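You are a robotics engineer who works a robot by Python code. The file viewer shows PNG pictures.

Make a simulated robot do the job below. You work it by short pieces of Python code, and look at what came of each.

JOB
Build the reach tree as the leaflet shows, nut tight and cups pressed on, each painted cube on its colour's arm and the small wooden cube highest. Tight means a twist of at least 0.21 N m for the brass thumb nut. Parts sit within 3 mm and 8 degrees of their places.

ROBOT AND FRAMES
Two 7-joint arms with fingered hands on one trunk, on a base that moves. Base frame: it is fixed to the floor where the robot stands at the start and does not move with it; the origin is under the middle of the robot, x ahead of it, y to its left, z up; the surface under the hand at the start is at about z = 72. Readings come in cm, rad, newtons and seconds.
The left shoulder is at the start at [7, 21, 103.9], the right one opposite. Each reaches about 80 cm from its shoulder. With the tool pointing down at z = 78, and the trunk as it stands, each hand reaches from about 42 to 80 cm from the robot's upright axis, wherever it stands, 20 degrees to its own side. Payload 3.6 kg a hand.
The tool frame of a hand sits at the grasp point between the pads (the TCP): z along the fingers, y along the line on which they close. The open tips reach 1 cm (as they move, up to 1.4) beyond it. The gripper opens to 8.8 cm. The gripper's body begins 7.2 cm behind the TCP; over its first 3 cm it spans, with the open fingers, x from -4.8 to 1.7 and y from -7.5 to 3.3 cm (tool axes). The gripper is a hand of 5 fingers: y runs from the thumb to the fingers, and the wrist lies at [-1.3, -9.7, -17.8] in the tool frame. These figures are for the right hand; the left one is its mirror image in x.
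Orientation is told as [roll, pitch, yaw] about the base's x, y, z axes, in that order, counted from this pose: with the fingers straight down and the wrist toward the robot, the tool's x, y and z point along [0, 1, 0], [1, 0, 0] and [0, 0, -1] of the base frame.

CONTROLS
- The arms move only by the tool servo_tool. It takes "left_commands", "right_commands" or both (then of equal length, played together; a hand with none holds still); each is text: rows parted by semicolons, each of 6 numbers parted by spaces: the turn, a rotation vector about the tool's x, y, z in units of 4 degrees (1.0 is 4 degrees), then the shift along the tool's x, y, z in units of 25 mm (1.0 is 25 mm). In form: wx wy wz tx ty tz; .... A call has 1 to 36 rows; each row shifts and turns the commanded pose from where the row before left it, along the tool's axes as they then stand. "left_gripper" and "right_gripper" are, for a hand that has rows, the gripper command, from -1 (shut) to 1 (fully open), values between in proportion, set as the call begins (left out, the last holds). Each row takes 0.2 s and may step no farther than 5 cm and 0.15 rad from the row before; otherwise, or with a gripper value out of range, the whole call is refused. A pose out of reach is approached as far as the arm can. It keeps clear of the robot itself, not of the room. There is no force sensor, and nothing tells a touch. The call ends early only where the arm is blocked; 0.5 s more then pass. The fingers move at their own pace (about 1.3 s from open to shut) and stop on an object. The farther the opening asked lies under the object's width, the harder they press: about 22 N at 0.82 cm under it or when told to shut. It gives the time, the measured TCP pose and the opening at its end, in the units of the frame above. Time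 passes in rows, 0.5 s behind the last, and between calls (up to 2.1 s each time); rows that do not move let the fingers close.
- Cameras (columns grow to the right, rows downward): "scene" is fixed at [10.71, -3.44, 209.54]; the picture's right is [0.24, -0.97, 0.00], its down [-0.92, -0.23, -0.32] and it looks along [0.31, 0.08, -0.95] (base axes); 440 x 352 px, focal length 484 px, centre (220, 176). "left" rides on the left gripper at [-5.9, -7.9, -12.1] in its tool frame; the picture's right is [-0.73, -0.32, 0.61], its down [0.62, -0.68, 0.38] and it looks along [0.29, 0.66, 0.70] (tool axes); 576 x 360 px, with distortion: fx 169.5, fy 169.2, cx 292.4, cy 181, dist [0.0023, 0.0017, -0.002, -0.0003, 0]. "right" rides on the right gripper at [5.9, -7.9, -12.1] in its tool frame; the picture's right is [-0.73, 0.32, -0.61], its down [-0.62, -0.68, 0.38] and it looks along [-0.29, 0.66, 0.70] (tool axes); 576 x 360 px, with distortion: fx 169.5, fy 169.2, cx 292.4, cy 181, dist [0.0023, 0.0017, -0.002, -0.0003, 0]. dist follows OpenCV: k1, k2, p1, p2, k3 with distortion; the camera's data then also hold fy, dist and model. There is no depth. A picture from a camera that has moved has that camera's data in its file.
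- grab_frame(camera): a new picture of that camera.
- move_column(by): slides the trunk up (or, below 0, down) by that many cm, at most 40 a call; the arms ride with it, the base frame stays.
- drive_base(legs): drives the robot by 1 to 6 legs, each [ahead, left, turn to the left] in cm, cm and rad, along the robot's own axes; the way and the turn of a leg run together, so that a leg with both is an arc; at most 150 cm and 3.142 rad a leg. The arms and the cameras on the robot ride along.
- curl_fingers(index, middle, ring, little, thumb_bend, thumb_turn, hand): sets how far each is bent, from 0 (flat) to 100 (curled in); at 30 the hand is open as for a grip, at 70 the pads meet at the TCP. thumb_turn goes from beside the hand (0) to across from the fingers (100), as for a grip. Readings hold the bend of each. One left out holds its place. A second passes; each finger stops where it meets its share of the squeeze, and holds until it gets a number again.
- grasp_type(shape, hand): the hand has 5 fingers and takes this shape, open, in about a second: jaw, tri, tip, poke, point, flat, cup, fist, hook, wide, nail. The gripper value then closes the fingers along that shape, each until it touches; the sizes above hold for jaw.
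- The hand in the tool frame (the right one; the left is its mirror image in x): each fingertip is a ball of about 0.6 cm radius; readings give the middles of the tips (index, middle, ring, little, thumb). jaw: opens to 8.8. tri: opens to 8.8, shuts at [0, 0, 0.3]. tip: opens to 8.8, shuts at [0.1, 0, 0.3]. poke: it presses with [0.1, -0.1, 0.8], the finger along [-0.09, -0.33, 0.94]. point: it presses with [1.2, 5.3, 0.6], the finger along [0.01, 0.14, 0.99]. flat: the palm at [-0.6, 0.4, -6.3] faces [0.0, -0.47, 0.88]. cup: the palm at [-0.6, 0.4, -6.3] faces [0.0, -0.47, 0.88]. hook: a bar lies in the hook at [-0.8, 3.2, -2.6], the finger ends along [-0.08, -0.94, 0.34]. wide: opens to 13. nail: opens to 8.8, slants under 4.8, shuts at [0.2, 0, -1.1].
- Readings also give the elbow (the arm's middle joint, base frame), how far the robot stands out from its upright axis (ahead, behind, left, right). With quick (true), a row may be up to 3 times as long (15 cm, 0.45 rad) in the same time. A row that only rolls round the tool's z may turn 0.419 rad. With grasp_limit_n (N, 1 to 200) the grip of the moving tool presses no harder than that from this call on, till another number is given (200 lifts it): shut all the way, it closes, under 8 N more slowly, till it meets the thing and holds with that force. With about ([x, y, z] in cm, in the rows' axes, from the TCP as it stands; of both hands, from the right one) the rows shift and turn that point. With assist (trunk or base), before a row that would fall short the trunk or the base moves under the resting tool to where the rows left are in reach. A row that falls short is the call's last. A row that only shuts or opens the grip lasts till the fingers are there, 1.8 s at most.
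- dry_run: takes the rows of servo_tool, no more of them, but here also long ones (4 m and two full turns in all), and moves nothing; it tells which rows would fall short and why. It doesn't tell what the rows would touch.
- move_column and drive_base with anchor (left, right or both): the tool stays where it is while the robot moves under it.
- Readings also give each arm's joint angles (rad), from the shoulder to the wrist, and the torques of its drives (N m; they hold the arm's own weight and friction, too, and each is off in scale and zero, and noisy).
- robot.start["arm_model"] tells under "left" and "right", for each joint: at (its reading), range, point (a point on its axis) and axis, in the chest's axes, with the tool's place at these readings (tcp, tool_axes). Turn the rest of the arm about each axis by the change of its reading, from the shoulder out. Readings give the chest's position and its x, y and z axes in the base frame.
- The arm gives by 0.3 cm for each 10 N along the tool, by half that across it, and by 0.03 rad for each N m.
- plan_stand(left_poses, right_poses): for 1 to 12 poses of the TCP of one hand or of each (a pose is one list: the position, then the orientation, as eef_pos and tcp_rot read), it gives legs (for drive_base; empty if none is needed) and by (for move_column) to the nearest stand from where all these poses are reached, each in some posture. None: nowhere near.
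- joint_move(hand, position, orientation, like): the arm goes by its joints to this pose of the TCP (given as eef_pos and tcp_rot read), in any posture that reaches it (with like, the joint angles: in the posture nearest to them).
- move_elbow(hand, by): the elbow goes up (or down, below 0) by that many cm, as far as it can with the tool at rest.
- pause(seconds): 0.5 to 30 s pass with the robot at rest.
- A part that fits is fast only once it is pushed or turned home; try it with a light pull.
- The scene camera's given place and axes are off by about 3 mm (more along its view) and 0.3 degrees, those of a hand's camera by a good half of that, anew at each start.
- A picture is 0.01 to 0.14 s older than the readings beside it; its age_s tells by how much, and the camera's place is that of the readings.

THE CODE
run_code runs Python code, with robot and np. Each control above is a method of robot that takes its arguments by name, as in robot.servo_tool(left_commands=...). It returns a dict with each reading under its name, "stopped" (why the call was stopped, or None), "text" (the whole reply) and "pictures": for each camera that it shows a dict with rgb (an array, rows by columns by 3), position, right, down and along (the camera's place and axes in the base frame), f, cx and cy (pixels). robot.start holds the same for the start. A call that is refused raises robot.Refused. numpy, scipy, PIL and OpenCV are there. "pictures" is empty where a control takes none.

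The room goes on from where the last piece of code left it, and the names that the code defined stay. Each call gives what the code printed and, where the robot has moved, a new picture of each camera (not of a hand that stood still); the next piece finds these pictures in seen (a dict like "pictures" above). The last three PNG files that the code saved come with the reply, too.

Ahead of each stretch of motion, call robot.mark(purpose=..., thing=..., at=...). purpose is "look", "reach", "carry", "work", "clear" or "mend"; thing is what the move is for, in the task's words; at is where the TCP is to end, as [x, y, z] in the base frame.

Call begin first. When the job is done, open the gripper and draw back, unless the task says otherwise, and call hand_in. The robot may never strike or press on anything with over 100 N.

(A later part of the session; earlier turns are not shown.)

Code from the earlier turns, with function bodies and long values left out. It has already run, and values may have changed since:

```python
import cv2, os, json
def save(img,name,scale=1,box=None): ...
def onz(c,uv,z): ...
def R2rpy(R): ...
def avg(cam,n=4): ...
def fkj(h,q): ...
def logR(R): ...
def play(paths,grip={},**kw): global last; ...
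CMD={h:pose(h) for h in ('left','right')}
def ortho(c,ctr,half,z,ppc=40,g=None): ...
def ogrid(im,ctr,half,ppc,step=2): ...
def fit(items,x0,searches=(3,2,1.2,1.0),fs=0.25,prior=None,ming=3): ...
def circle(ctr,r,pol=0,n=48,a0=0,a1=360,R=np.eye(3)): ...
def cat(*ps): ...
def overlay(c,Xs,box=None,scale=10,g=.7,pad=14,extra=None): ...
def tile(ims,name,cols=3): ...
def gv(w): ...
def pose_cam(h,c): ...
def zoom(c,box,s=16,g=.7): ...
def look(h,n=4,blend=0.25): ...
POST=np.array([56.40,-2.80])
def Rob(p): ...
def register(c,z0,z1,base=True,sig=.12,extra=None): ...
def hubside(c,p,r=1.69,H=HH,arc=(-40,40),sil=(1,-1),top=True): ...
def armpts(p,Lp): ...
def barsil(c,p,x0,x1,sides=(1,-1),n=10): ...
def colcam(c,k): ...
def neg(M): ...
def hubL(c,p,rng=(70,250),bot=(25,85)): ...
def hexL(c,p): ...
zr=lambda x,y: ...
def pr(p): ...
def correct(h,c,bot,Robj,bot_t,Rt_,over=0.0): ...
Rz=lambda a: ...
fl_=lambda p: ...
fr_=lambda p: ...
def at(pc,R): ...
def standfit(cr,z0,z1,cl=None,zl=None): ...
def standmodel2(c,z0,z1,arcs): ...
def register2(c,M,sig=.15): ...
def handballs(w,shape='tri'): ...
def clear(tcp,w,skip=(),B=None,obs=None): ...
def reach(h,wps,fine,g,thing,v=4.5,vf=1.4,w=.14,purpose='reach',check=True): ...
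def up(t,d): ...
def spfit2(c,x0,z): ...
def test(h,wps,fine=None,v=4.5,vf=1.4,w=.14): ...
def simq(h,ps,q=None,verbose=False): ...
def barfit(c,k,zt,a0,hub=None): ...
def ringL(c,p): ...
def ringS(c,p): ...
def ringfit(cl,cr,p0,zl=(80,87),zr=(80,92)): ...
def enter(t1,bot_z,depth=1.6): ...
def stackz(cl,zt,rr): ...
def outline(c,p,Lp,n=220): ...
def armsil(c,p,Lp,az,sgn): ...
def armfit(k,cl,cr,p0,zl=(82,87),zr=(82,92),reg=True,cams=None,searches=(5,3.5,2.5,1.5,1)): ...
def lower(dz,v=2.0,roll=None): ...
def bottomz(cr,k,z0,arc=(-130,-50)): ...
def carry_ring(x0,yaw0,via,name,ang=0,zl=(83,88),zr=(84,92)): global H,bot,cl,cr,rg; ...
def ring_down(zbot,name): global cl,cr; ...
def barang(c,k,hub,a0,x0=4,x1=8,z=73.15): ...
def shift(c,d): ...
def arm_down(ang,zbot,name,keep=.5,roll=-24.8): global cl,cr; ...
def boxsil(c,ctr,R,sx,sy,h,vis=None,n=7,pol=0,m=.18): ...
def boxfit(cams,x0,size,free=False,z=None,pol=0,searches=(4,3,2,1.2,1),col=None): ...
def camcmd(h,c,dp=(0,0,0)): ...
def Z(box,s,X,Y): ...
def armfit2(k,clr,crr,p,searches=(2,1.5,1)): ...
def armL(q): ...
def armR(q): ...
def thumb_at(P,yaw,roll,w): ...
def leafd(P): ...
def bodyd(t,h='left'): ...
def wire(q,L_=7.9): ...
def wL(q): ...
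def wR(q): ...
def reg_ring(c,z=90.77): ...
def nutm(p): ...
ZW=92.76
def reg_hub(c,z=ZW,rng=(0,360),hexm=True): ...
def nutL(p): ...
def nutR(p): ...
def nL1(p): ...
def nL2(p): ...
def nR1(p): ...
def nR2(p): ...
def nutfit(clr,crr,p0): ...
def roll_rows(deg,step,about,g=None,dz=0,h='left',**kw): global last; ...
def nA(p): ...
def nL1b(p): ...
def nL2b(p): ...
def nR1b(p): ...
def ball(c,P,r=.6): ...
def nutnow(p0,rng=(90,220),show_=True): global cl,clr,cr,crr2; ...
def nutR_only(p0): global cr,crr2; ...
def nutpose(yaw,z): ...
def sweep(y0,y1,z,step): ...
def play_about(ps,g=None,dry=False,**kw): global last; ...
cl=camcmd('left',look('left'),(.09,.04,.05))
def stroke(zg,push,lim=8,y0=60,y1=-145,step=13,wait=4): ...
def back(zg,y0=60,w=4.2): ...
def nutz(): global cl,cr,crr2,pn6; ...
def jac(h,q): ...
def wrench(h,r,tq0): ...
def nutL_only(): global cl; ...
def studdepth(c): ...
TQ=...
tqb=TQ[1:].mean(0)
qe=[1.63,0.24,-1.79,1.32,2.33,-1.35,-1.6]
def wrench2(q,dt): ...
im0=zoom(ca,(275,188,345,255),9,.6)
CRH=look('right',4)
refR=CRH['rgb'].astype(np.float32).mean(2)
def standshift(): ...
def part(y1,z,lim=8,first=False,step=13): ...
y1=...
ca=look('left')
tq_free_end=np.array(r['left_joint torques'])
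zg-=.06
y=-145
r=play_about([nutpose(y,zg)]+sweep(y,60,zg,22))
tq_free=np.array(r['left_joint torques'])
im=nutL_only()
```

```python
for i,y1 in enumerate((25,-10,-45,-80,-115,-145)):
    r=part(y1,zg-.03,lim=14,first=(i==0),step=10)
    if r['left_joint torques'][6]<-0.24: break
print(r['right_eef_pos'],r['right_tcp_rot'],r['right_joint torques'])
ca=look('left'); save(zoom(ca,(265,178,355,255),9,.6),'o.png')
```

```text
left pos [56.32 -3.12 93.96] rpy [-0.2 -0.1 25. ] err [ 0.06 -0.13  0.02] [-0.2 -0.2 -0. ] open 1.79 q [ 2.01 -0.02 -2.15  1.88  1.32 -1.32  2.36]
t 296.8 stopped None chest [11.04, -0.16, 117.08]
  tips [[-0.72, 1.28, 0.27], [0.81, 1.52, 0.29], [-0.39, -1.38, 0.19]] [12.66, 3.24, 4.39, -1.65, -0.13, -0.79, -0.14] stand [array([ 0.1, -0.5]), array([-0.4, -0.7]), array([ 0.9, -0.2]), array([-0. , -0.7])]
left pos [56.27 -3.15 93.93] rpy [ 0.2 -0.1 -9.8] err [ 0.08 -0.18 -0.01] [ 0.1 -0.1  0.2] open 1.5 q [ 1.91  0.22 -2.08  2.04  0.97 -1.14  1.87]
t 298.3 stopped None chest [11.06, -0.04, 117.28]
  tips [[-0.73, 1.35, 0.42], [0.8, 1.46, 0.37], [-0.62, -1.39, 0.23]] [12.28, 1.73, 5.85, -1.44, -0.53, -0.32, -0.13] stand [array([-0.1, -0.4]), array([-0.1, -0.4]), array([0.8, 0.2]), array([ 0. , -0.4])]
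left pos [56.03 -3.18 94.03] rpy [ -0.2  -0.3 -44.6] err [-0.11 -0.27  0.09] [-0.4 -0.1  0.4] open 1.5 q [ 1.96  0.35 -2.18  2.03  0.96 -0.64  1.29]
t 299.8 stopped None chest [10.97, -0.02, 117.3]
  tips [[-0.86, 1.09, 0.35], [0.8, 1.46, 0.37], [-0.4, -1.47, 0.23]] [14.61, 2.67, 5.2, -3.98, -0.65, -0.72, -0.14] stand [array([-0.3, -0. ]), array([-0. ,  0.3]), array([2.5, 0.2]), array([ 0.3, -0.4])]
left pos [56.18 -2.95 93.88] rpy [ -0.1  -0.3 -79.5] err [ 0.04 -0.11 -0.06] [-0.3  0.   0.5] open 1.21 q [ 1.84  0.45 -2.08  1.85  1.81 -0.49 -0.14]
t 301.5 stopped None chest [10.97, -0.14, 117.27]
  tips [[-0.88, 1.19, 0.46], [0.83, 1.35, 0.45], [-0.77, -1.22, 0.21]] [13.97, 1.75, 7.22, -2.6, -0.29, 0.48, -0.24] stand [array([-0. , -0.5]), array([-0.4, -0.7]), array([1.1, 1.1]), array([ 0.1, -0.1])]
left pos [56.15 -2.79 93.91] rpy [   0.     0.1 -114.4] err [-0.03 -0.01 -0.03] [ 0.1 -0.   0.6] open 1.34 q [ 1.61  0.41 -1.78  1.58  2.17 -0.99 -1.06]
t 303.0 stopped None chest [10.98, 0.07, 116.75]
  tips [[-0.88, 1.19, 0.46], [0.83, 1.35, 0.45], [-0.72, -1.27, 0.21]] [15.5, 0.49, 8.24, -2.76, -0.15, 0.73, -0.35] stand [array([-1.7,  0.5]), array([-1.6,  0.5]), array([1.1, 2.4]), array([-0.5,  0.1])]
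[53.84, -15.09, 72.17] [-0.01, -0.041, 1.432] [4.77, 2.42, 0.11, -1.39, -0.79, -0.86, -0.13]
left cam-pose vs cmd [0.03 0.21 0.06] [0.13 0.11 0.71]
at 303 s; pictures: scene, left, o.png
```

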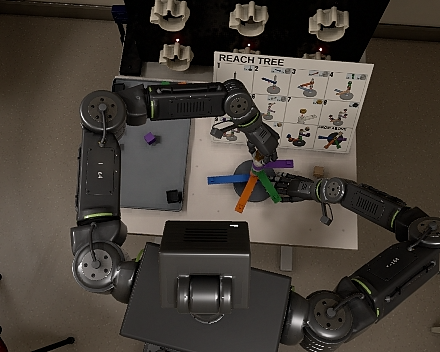

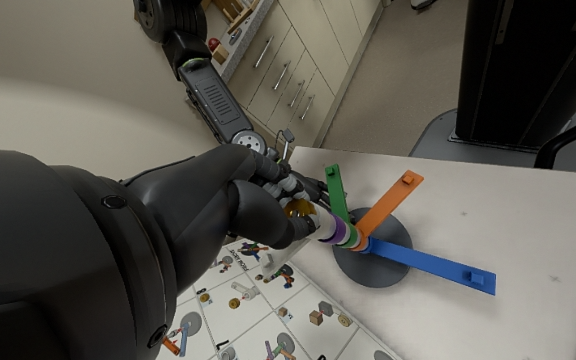

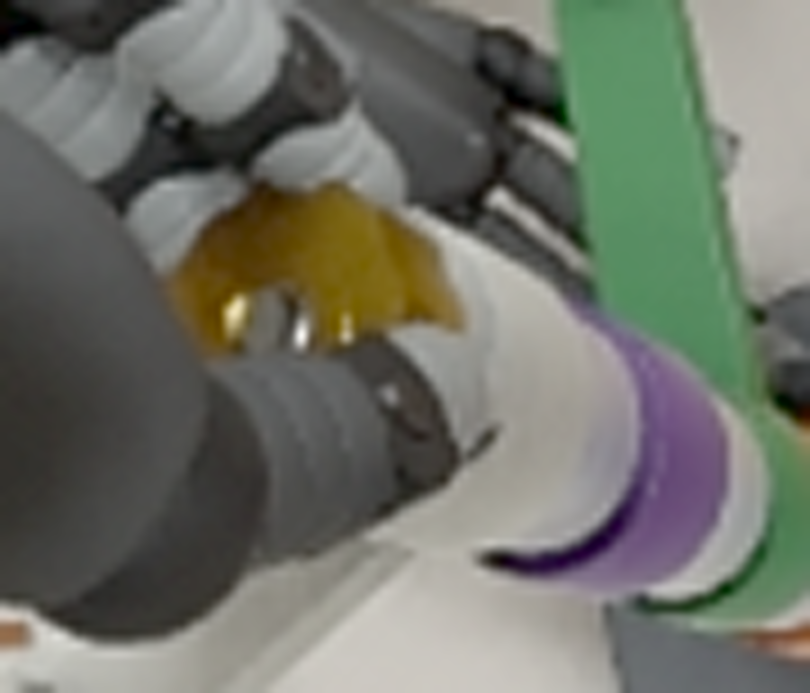

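```python
r=part(-145,zg-.03,step=8)
tql=np.array(r['left_joint torques']); print('exerted vs free',wrench2(r['left_joint angles'],tql-tq_free_end),'vs mean',wrench2(r['left_joint angles'],tql-tqb))
ca=look('left',8); cb=look('right',4); tile([zoom(ca,(265,178,355,255),9,.6),zoom(cb,(260,0,576,200),3,.55)],'o.png',2)
```

```text
left pos [56.3  -2.8  94.07] rpy [   0.1   -0.1 -144.7] err [ 0.07 -0.05  0.13] [-0.1 -0.   0.3] open 1.26 q [ 1.58  0.24 -1.76  1.31  2.29 -1.36 -1.59]
t 304.7 stopped None chest [11.13, -0.02, 116.98]
  tips [[-0.76, 1.4, 0.43], [0.97, 1.36, 0.46], [-0.32, -1.46, 0.19]] [15.09, -0.45, 7.11, -0.82, 0.58, 0.56, -0.14] stand [array([-0.3,  0.1]), array([-1. , -0.4]), array([-0.7,  0.7]), array([-0.1,  0.6])]
exerted vs free [ 0.84 -2.94  0.12  0.01 -0.06 -0.11] vs mean [-0.27 -3.4  -1.12  0.02 -0.09 -0.04]
left cam-pose vs cmd [0.09 0.16 0.13] [-0.1  -0.02  0.37]
right cam-pose vs cmd [0.1  0.34 0.74] [ 2.11 -0.76 -0.  ]
at 305 s; pictures: scene, left, o.png
```

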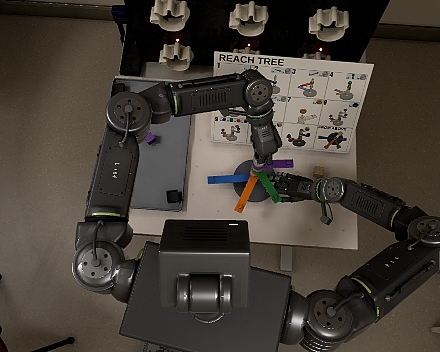

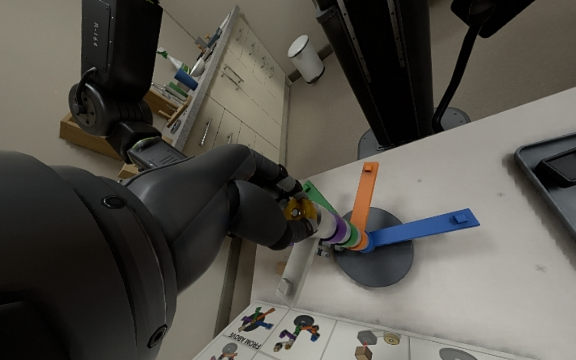

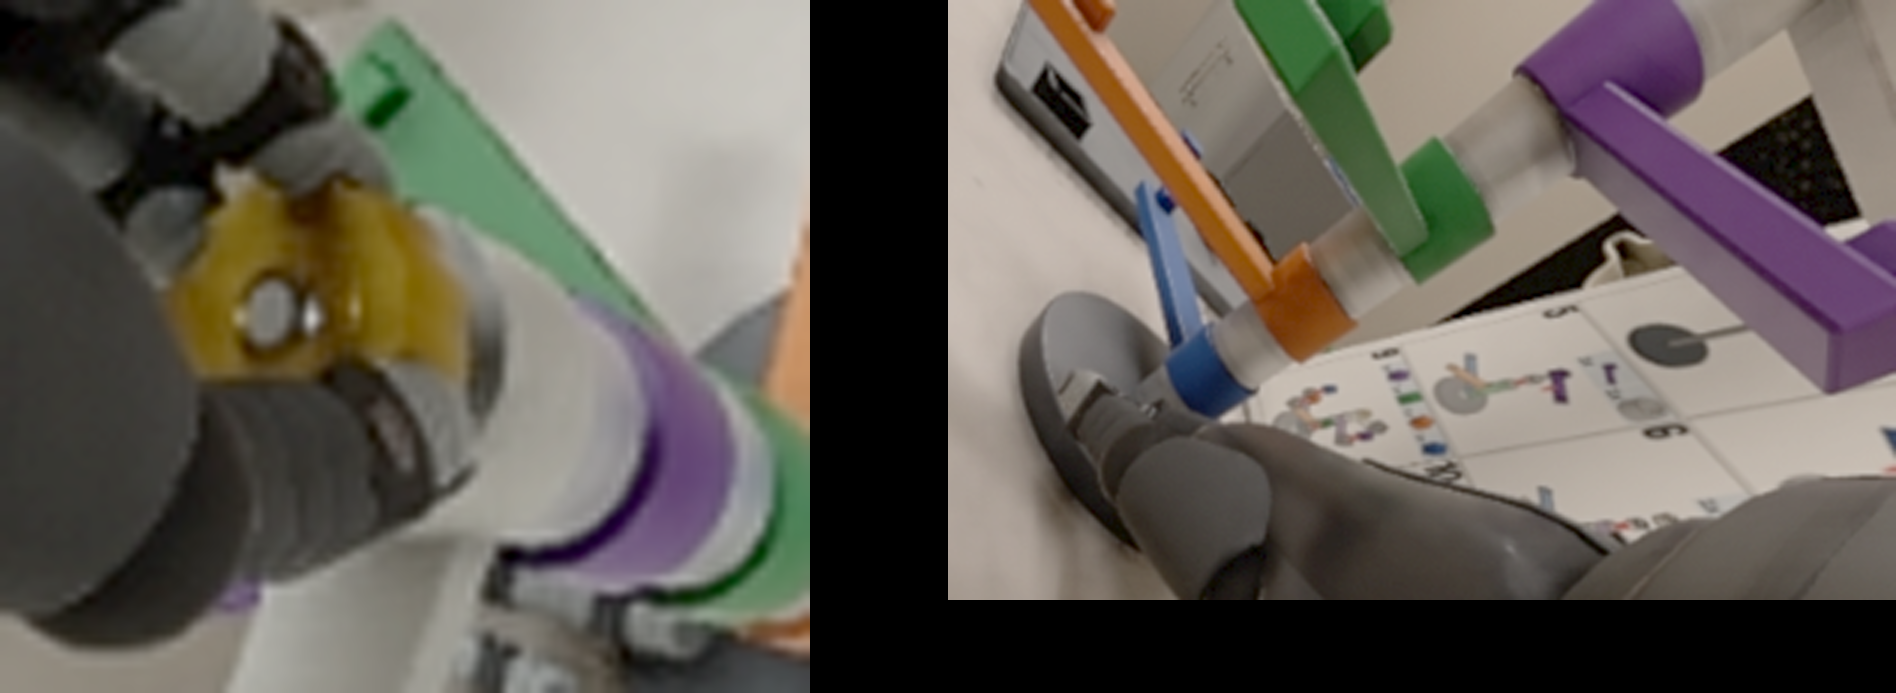

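```python
prev=cl
r=back(zg); tq_free=np.array(r['left_joint torques']); print(tq_free)
im=nutL_only(); studdepth(cl)
def nutortho(c): 
    p=fit([(c,lambda p:circle((p[0],p[1],94.35),p[2],1,24))],[*POST,.5],(3,2,1.5,1))[0]; return ortho(c,p[:2],2.0,94.35,150,1.0)
tile([nutortho(prev),nutortho(cl),im],'o.png',3)
```

```text
left pos [56.51 -3.07 94.04] rpy [-0.5  0.1 60.2] err [ 0.18 -0.1   0.07] [-0.4 -0.4  0.2] open 4.24 q [ 2.07 -0.21 -2.23  1.61  1.79 -1.42  2.65]
t 309.0 stopped None chest [10.97, -0.11, 116.62]
[11.81  3.    3.9  -3.41 -0.15 -0.37 -0.01]
left cam-pose vs cmd [0.16 0.06 0.07] [-0.24 -0.47  0.06]
nut top (array([56.32, -2.72, 94.41]), 0.13571418919353687, 47)
hole [56.36 -2.88  0.5 ] stud [56.35 -2.81  0.29] offset [-0.    0.07]
at 309 s; pictures: scene, left, o.png
```

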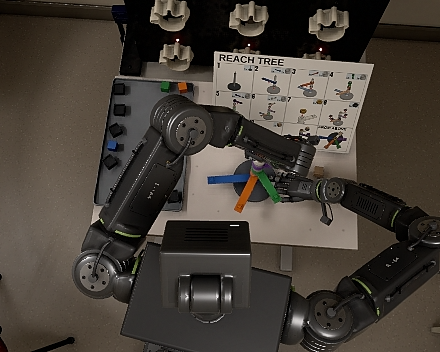

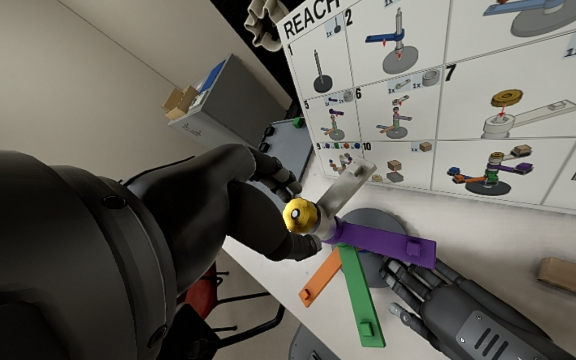

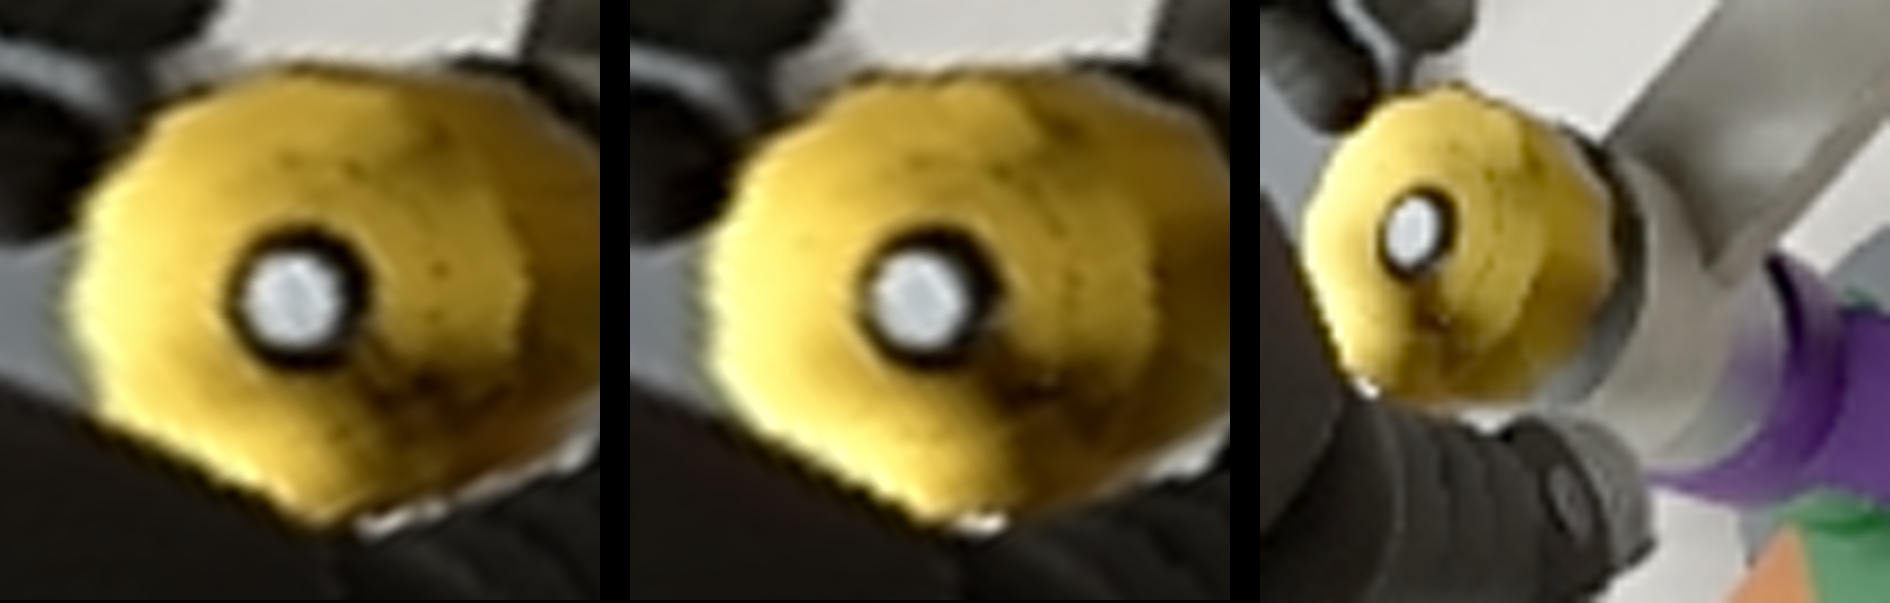

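```python
def twist():
    ds=[]
    c=avg('left',6); pc=pose_cam('left',c); return np.degrees(logR(pc[1]@CMD['left'][1].T))[2]
tw0=twist()
for i,y1 in enumerate((46,34,22,10,-2)):
    r=part(y1,zg+.05,lim=24,first=(i==0),step=7); tw=twist(); ye=np.degrees(r['left_tcp_rot'][2])-y1
    print('  twist deg',round(tw,2),round(ye,2),'(free',round(tw0,2),') -> N m',round(np.radians((tw+ye)/2-.05)/.03,2),'j7',r['left_joint torques'][6])
    if (tw+ye)/2>0.65 or r['left_joint torques'][6]<-0.4: break
ca=look('left'); save(zoom(ca,(265,178,355,255),9,.6),'o.png')
```

```text
left pos [56.35 -3.16 94.66] rpy [-0.4 -0.5 46.2] err [ 0.05 -0.18  0.64] [ 0.1 -0.6  0.2] open 1.57 q [ 2.06 -0.14 -2.17  1.73  1.6  -1.4   2.54]
t 311.9 stopped None chest [10.8, -0.06, 116.78]
  tips [[-0.82, 1.38, 0.31], [0.88, 1.68, 0.37], [-0.97, -0.95, -0.08]] [1.34, -0.11, -0.26, 0.55, 0.46, 2.58, -0.54] stand [array([-0.8,  1.6]), array([-0.8,  3.1]), array([-3.9,  5.3]), array([-0.2,  1.6])]
  twist deg 0.16 0.18 (free 0.06 ) -> N m 0.07 j7 -0.54
left cam-pose vs cmd [0.34 0.47 0.75] [ 0.04 -0.79  0.12]
at 314 s; pictures: scene, left, o.png
```

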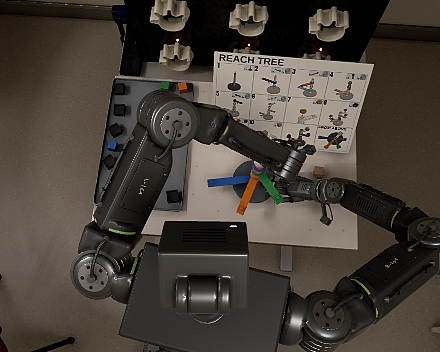

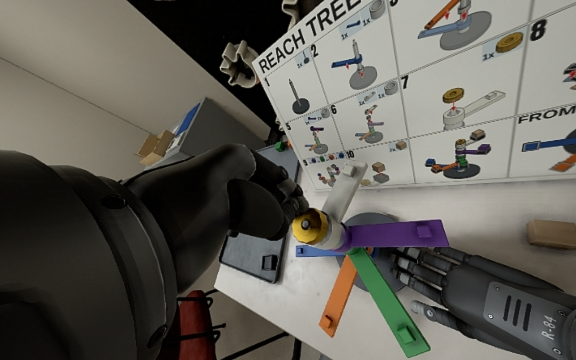

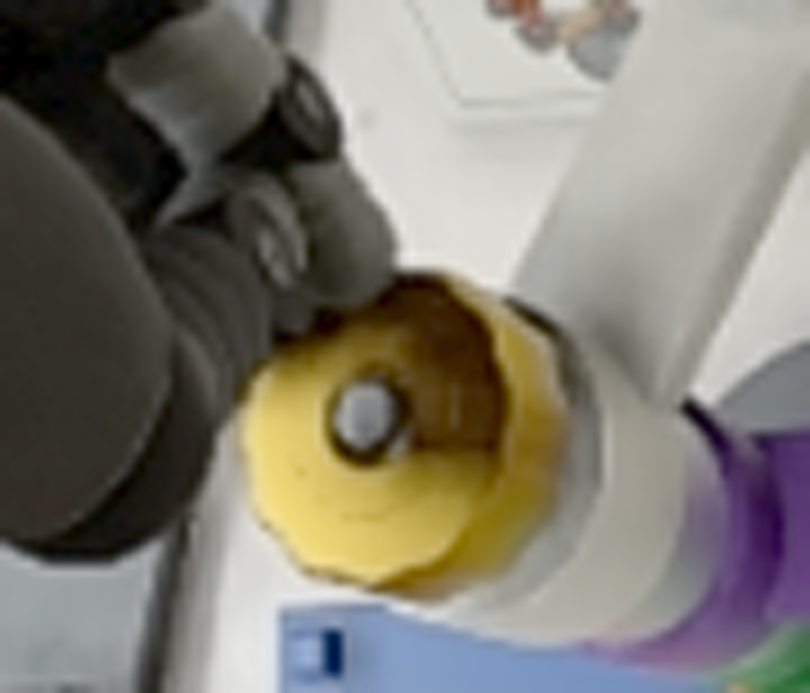

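```python
cb=look('right',4); ca=look('left'); print(standshift())
r=robot.grab_frame(camera='left'); print([k for k in r if 'left' in k][:3]); print(r['text'][:1500])
pn_=fit([(ca,lambda p:circle((p[0],p[1],94.35),p[2],1,24))],[*onz(ca,Z((265,178),9,366,415),94.35)[:2],.5],(3,2,1.5,1)); print(pn_[:3])
dm=np.vstack([circle((*POST,73.7),6.5,n=90)[0],circle((*POST,ZW),1.67)[0],circle((*POST,94.35),1.5)[0]])
tile([overlay(ca,dm,scale=4,box=(250,140,470,350)),zoom(CRH,(260,0,576,200),3,.55),zoom(cb,(260,0,576,200),3,.55)],'o.png',2)
```

```text
right cam-pose vs cmd [0.02 0.38 0.91] [ 2.14 -0.86  0.22]
left cam-pose vs cmd [0.35 0.48 0.75] [ 0.04 -0.77  0.12]
[array([-0.4,  1.4]), array([-0.8,  5.3]), array([2.9, 2.1]), array([0.4, 1. ])]
[]
taken
(array([56.07, -3.11,  0.51]), 0.1865380431345169, 24)
at 317 s; pictures: o.png
```

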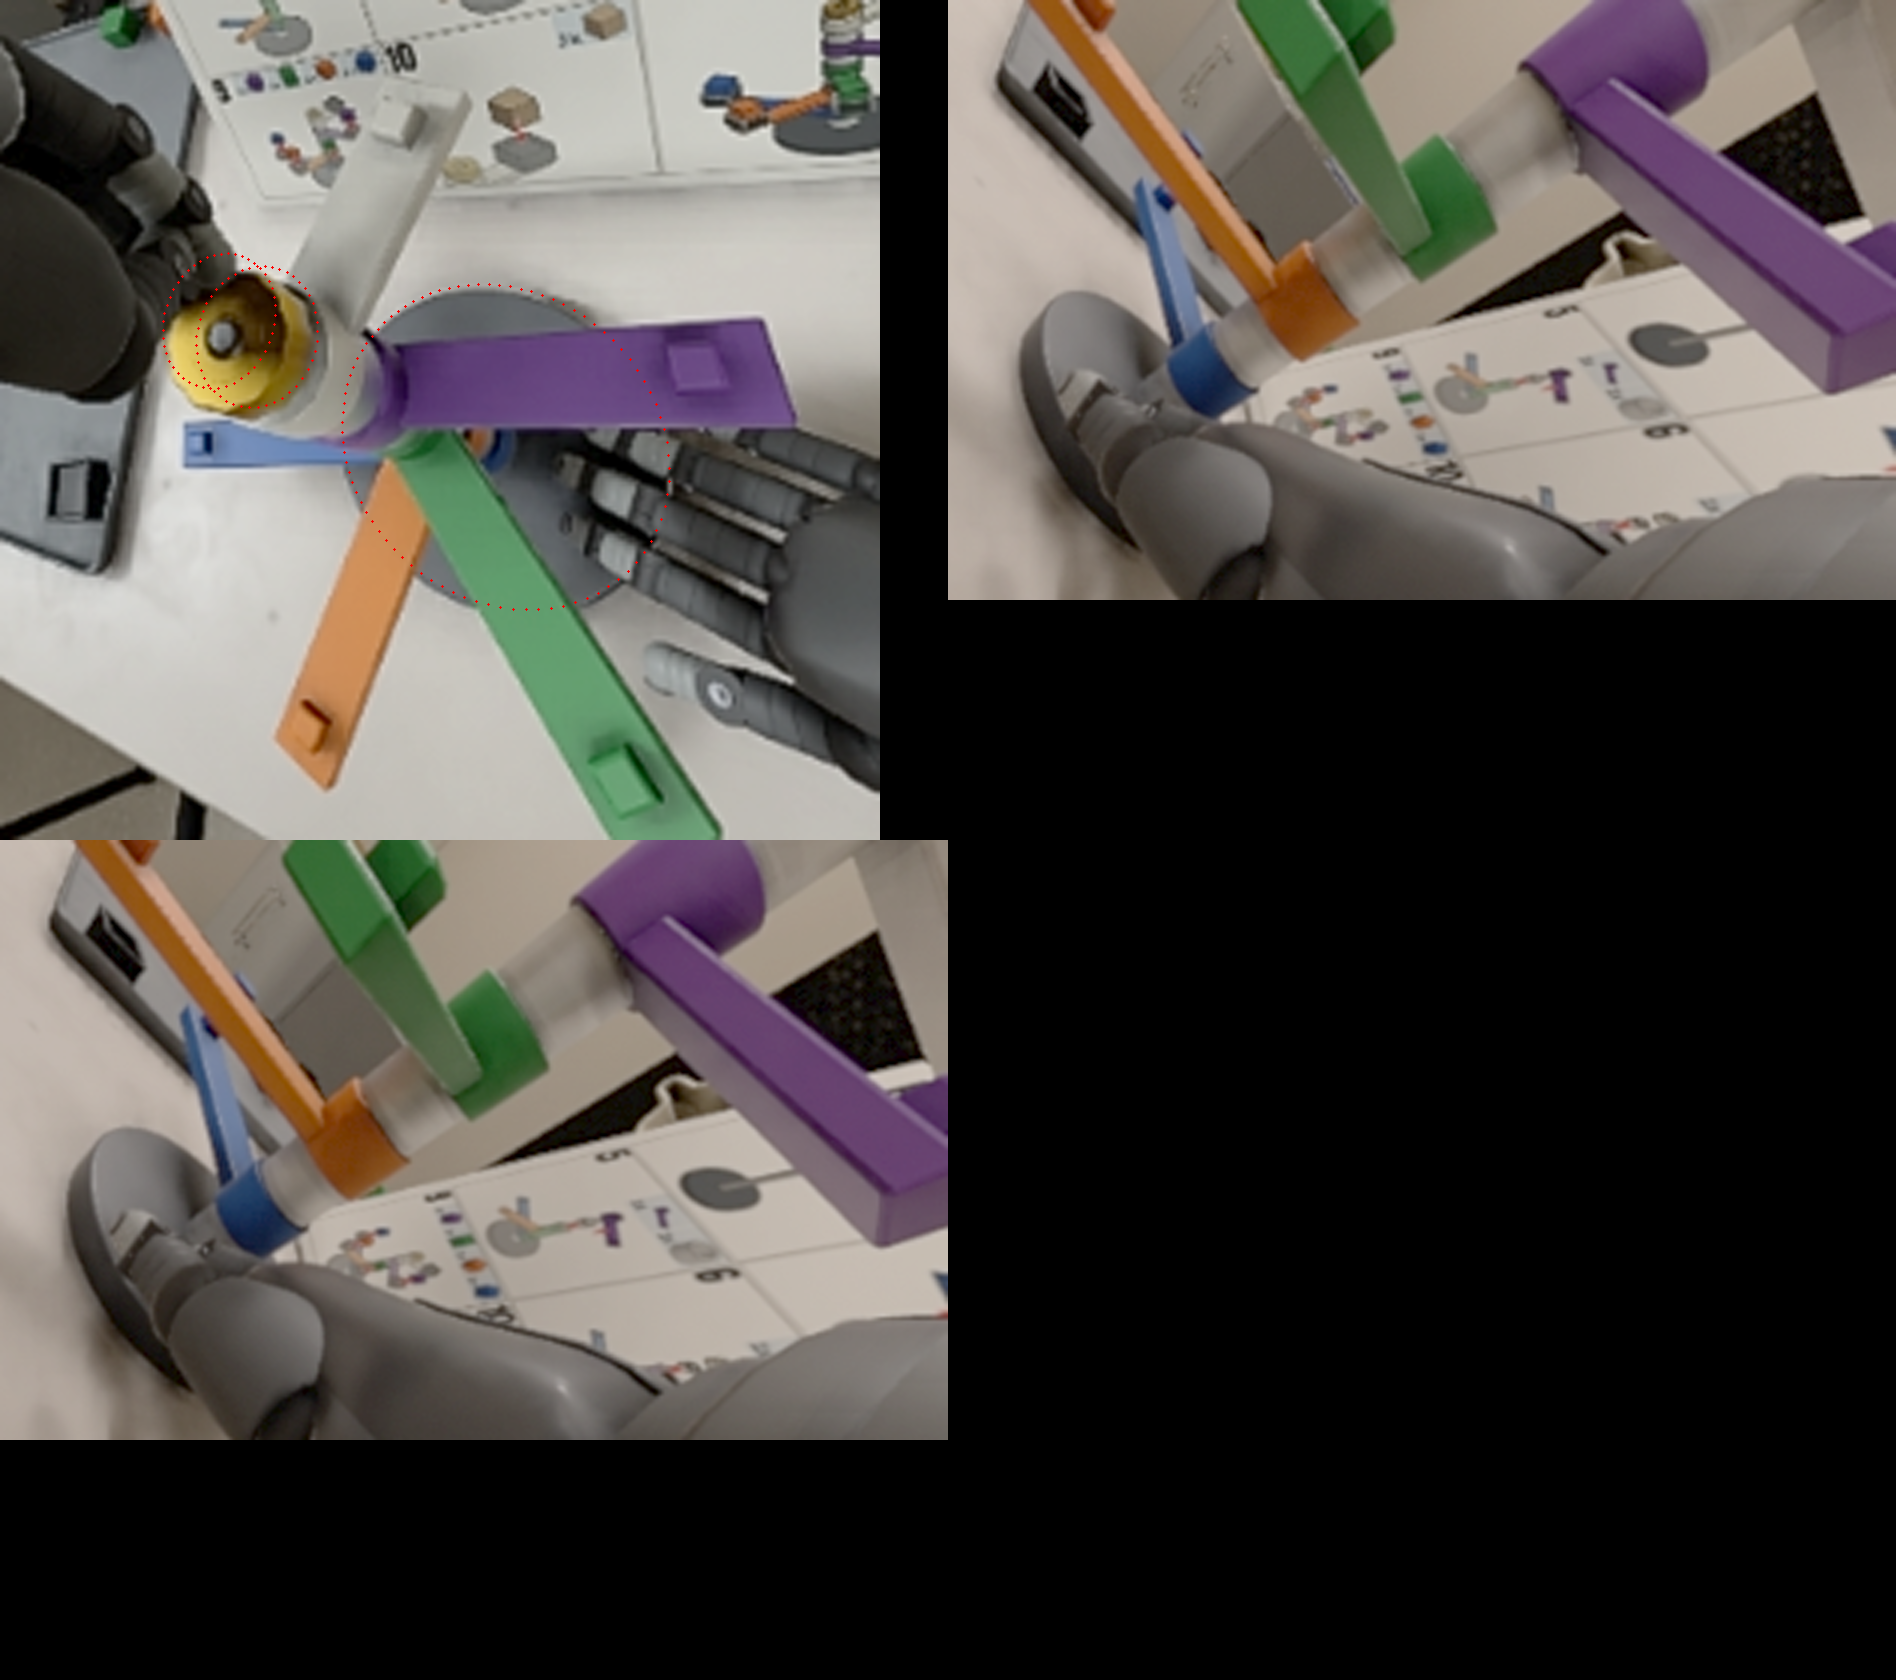

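```python
t0=CMD['left']; robot.mark(purpose='mend',thing='brass thumb nut',at=[round(float(x),1) for x in up(t0,1.4)[0]])
r=play({'left':[(t0[0]+[.1,.1,.5],t0[1]),(t0[0]+[.15,.15,1.0],t0[1]),up(t0,1.5)]}); print(r['left_fingertips'])
r=play({'left':[CMD['left']]*2},{'left':gv(4.2)},grasp_limit_n=15); print(r['left_fingertips'],r['left_joint torques'],standshift())
ca=camcmd('left',look('left'),(.09,.04,.05)); studdepth(ca)
tile([nutortho(prev),nutortho(cl),nutortho(ca),overlay(ca,dm,scale=3,box=(250,140,470,350))],'o.png',3)
```

```text
left pos [56.41 -2.96 95.59] rpy [-0.2 -0.2 45.8] err [0.11 0.02 0.07] [-0.  -0.3 -0.2] open 0.45 q [ 2.08 -0.12 -2.15  1.74  1.62 -1.42  2.52]
t 318.5 stopped None chest [10.91, -0.22, 116.69]
[[-0.66, 0.31, 0.09], [0.89, -0.12, -0.1], [2.09, -0.32, -5.52], [3.12, -0.44, -5.86], [0.05, 0.92, -0.62]]
left pos [56.42 -2.93 95.56] rpy [-0.3 -0.1 46.1] err [0.12 0.05 0.04] [-0.2 -0.3  0.1] open 4.12 q [ 2.08 -0.12 -2.15  1.74  1.62 -1.42  2.52]
t 319.8 stopped None chest [10.92, -0.21, 116.69]
[[-0.81, 2.66, 0.29], [0.72, 2.7, 0.27], [2.17, -0.61, -4.78], [3.1, -0.73, -5.23], [-0.04, -2.85, 0.2]] [11.77, 3.1, 4.4, -2.72, -0.32, -0.31, 0.02] [array([0.6, 0.5]), array([2. , 0.8]), array([ 1.5, -0. ]), array([0.7, 0.6])]
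left cam-pose vs cmd [-0.04  0.14  0.09] [-0.2  -0.27  0.11]
hole [56.09 -2.88  0.49] stud [56.09 -2.83  0.3 ] offset [-0.    0.05]
at 320 s; pictures: scene, left, o.png
```

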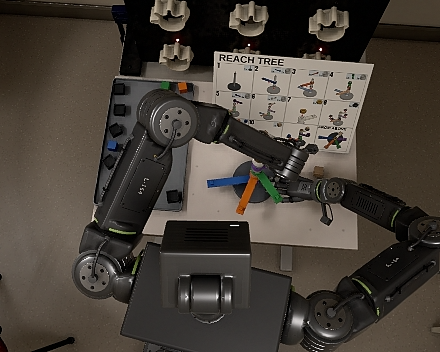

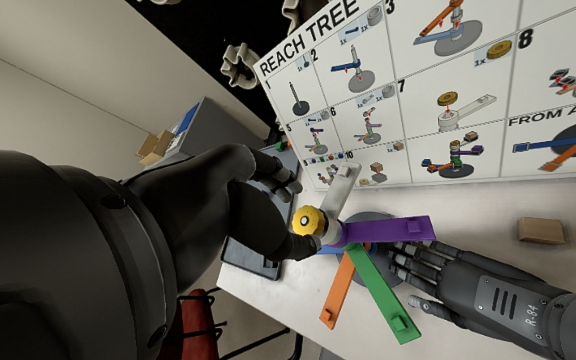

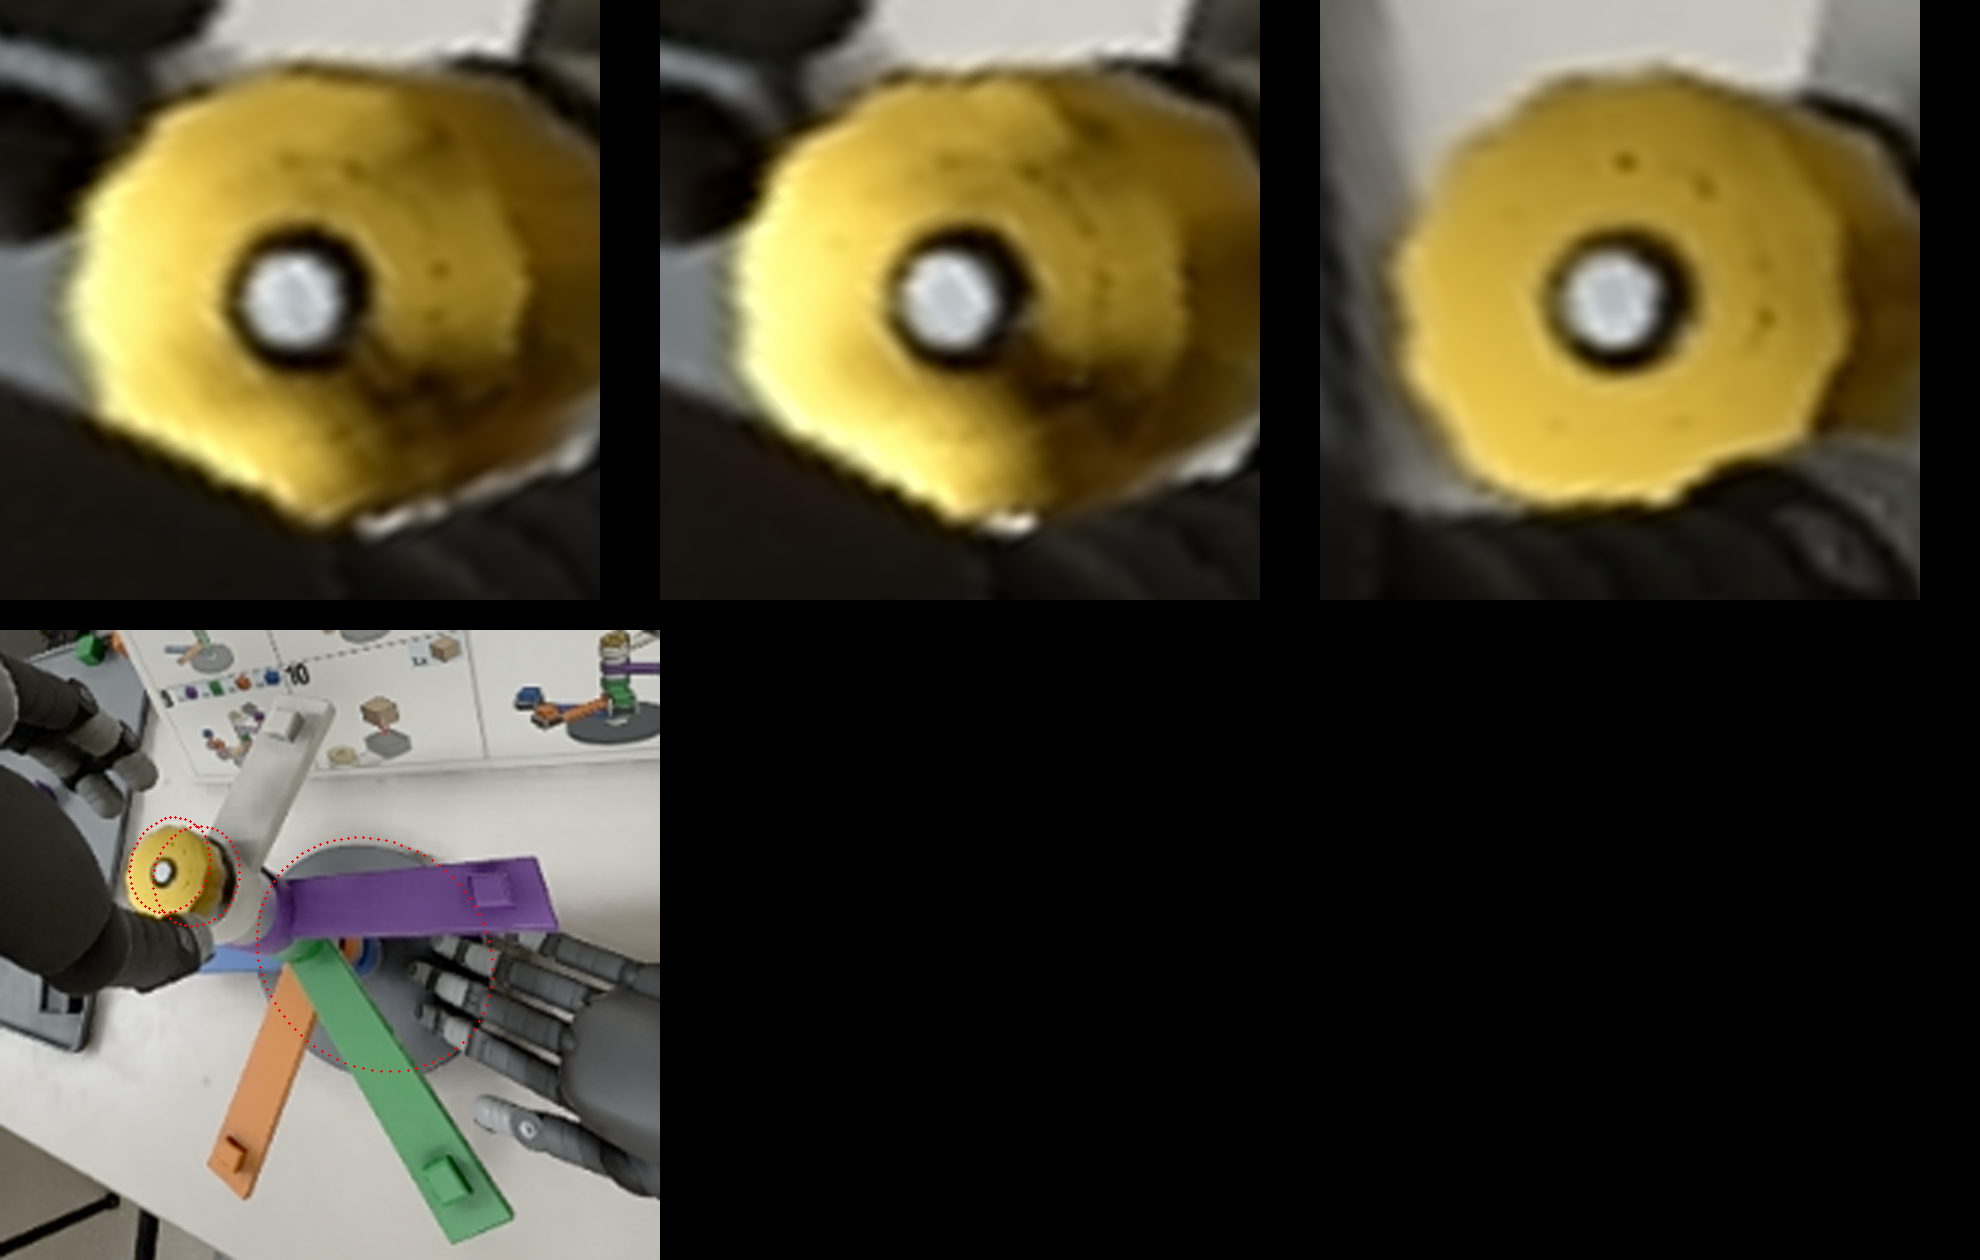

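```python
def discfit(c,rng): return fit([(c,lambda p:cat(*[circle((p[0],p[1],73.7),6.5,1,20,a,b) for a,b in rng]))],POST,(3,2,1.5,1))[:3]
for nm,c in (('before',cl),('now',ca)):
    print(nm,'disc',discfit(c,[(-25,25),(195,215)]),'nut',fit([(c,lambda p:circle((p[0],p[1],94.35),p[2],1,24))],[56.25,-2.8,.5],(3,2,1.5,1))[0])
    k=colcam(c,'purple')
    print('   purple',barang(c,'purple',POST,289.5) if False else '', 'wood',onz(c,[0,0],74) if False else '')
ims=[ogrid(ortho(c,(64,-12),12,73.7,32,.8),(64,-12),12,32,2) for c in (cl,ca)]
tile(ims,'o.png',2)
```

```text
before disc (array([56.24, -2.69]), 0.06203267474189596, 29) nut [56.33 -2.71  0.51]
   purple  wood 
now disc (array([56.47, -2.58]), 0.06026380687590648, 19) nut [56.1  -2.73  0.5 ]
   purple  wood 
at 320 s; pictures: o.png
```

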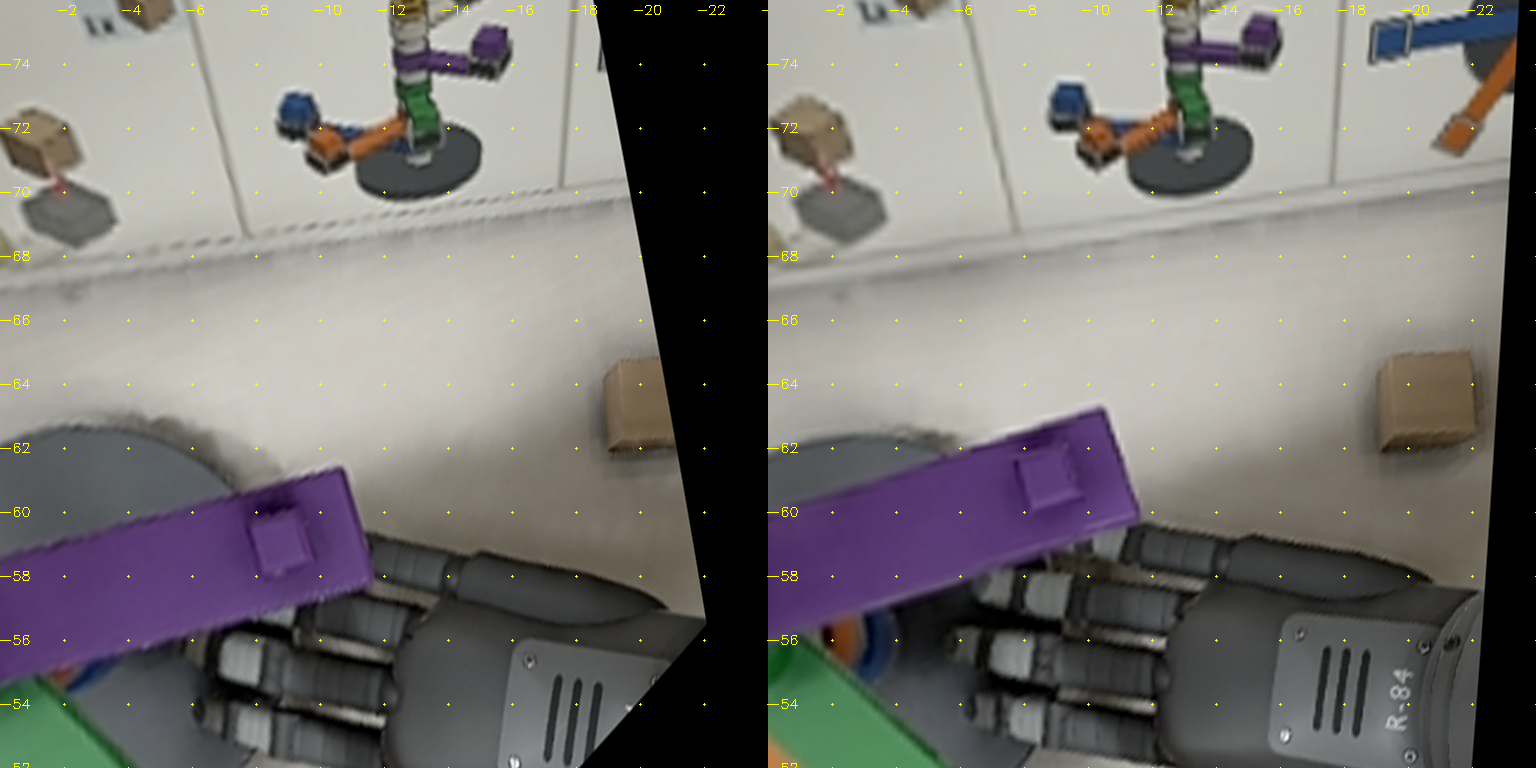

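```python
POST0=np.array(POST); POST=np.array([56.17,-2.82])
robot.mark(purpose='work',thing='brass thumb nut',at=[56.0,-3.0,93.9])
zt=93.9
r=play_about([nutpose(46,zt+1.0),nutpose(46,zt+.3),nutpose(46,zt)]); tqf=np.array(r['left_joint torques']); print(tqf)
LOGT=[]
for i,y1 in enumerate((31,16,1,-14,-29,-44)):
    r=part(y1,zt,lim=14,first=(i==0),step=8); ye=np.degrees(r['left_tcp_rot'][2])-y1; ez=r['left_eef_pos'][2]-zt
    print('  twist deg',round(ye,2),'-> N m',round(np.radians(ye)/.03,2),'j7',r['left_joint torques'][6]); LOGT.append((y1,ye,r['left_joint torques'][6]))
    if ye>0.65 or r['left_joint torques'][6]<-0.38 or ez>0.35 or r['left_opening']<0.9: break
ca=look('left'); save(zoom(ca,(265,178,355,255),9,.6),'o.png')
```

```text
left pos [56.26 -3.1  94.12] rpy [-0.3 -0.1 46.1] err [ 0.19 -0.1   0.22] [-0.2 -0.3  0.1] open 4.14 q [ 2.05 -0.14 -2.17  1.74  1.59 -1.4   2.55]
t 320.9 stopped None chest [10.92, -0.19, 116.69]
[11.46  2.15  4.13 -2.55 -0.36 -0.3   0.07]
left pos [56.22 -3.07 94.09] rpy [-0.1 -0.3 31.2] err [ 0.18 -0.06  0.19] [ 0.  -0.3  0.2] open 2.47 q [ 2.   -0.04 -2.12  1.85  1.38 -1.39  2.41]
t 323.6 stopped None chest [10.91, -0.18, 116.84]
  tips [[-0.7, 1.73, 0.33], [0.8, 1.76, 0.36], [-0.37, -1.94, 0.18]] [11.18, 2.42, 5.24, -2.06, -0.35, -0.2, -0.15] stand [array([0.8, 1.1]), array([1.3, 0.7]), array([2.2, 0.4]), array([0.7, 1. ])]
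  twist deg 0.17 -> N m 0.1 j7 -0.15
left pos [56.   -3.32 93.93] rpy [-0.1 -0.2 16. ] err [-0.01 -0.31  0.03] [-0.1 -0.2  0. ] open 2.01 q [ 2.04  0.01 -2.16  1.95  1.25 -1.25  2.28]
t 324.9 stopped None chest [10.94, -0.2, 116.76]
  tips [[-0.63, 1.25, 0.15], [0.84, 1.65, 0.31], [-0.47, -1.43, 0.21]] [12.32, 3.6, 3.82, -1.52, 0.06, -0.93, -0.12] stand [array([0.5, 0.4]), array([0.7, 0.4]), array([-5.2,  0.6]), array([0.5, 0.3])]
  twist deg 0.04 -> N m 0.02 j7 -0.12
left pos [55.96 -3.3  93.89] rpy [-0.1 -0.1  1.1] err [-0.02 -0.3  -0.01] [-0.1 -0.1  0.1] open 1.55 q [ 2.01  0.11 -2.15  2.02  1.09 -1.15  2.09]
t 326.2 stopped None chest [10.95, -0.16, 116.75]
  tips [[-0.65, 1.18, 0.33], [0.77, 1.35, 0.3], [-0.78, -1.21, 0.27]] [12.29, 2.87, 5.0, -1.08, -0.33, -0.73, -0.18] stand [array([-0.5,  1.2]), array([0.3, 1.7]), array([1.1, 0.6]), array([0. , 0.8])]
  twist deg 0.09 -> N m 0.05 j7 -0.18
left pos [55.96 -3.09 93.79] rpy [ -0.2  -0.2 -13.5] err [ 0.01 -0.11 -0.11] [-0.3 -0.1  0.5] open 1.51 q [ 1.94  0.24 -2.1   2.06  0.96 -1.08  1.83]
t 327.5 stopped None chest [11.14, -0.2, 116.63]
  tips [[-0.65, 1.18, 0.33], [0.85, 1.32, 0.32], [-1.15, -0.93, 0.11]] [12.44, 1.27, 5.15, 0.29, 0.12, -0.16, -0.27] stand [array([0.1, 1.4]), array([0.7, 1.7]), array([ 0.7, -0.1]), array([0.5, 1.2])]
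  twist deg 0.48 -> N m 0.28 j7 -0.27
left pos [55.86 -3.25 93.9 ] rpy [  0.1  -0.4 -28.9] err [-0.07 -0.29  0.  ] [-0.1 -0.4  0.1] open 1.32 q [ 1.94  0.31 -2.12  2.07  0.92 -0.89  1.59]
t 328.5 stopped None chest [10.94, -0.3, 116.63]
  tips [[-0.61, 0.94, 0.15], [0.74, 1.39, 0.37], [-1.19, -0.79, 0.17]] [14.45, 4.48, 4.06, -2.47, -0.41, -1.55, -0.26] stand [array([0.8, 0.7]), array([1.5, 0.5]), array([0.6, 0.2]), array([0.8, 0.6])]
  twist deg 0.12 -> N m 0.07 j7 -0.26
left pos [55.88 -3.28 93.85] rpy [  0.3  -0.3 -43.9] err [-0.03 -0.35 -0.05] [ 0.  -0.4  0.1] open 1.35 q [ 1.96  0.35 -2.16  2.05  0.97 -0.67  1.29]
t 329.7 stopped None chest [10.93, -0.29, 116.63]
  tips [[-0.61, 0.94, 0.15], [0.76, 1.29, 0.33], [-1.34, -0.56, -0.01]] [15.65, 4.47, 4.58, -3.67, -0.49, -1.35, -0.25] stand [array([0.4, 0.8]), array([0.8, 0.6]), array([1.6, 0.9]), array([0.7, 0.8])]
  twist deg 0.11 -> N m 0.06 j7 -0.25
left cam-pose vs cmd [ 0.02 -0.2  -0.07] [ 0.   -0.27  0.07]
at 330 s; pictures: scene, left, o.png
```

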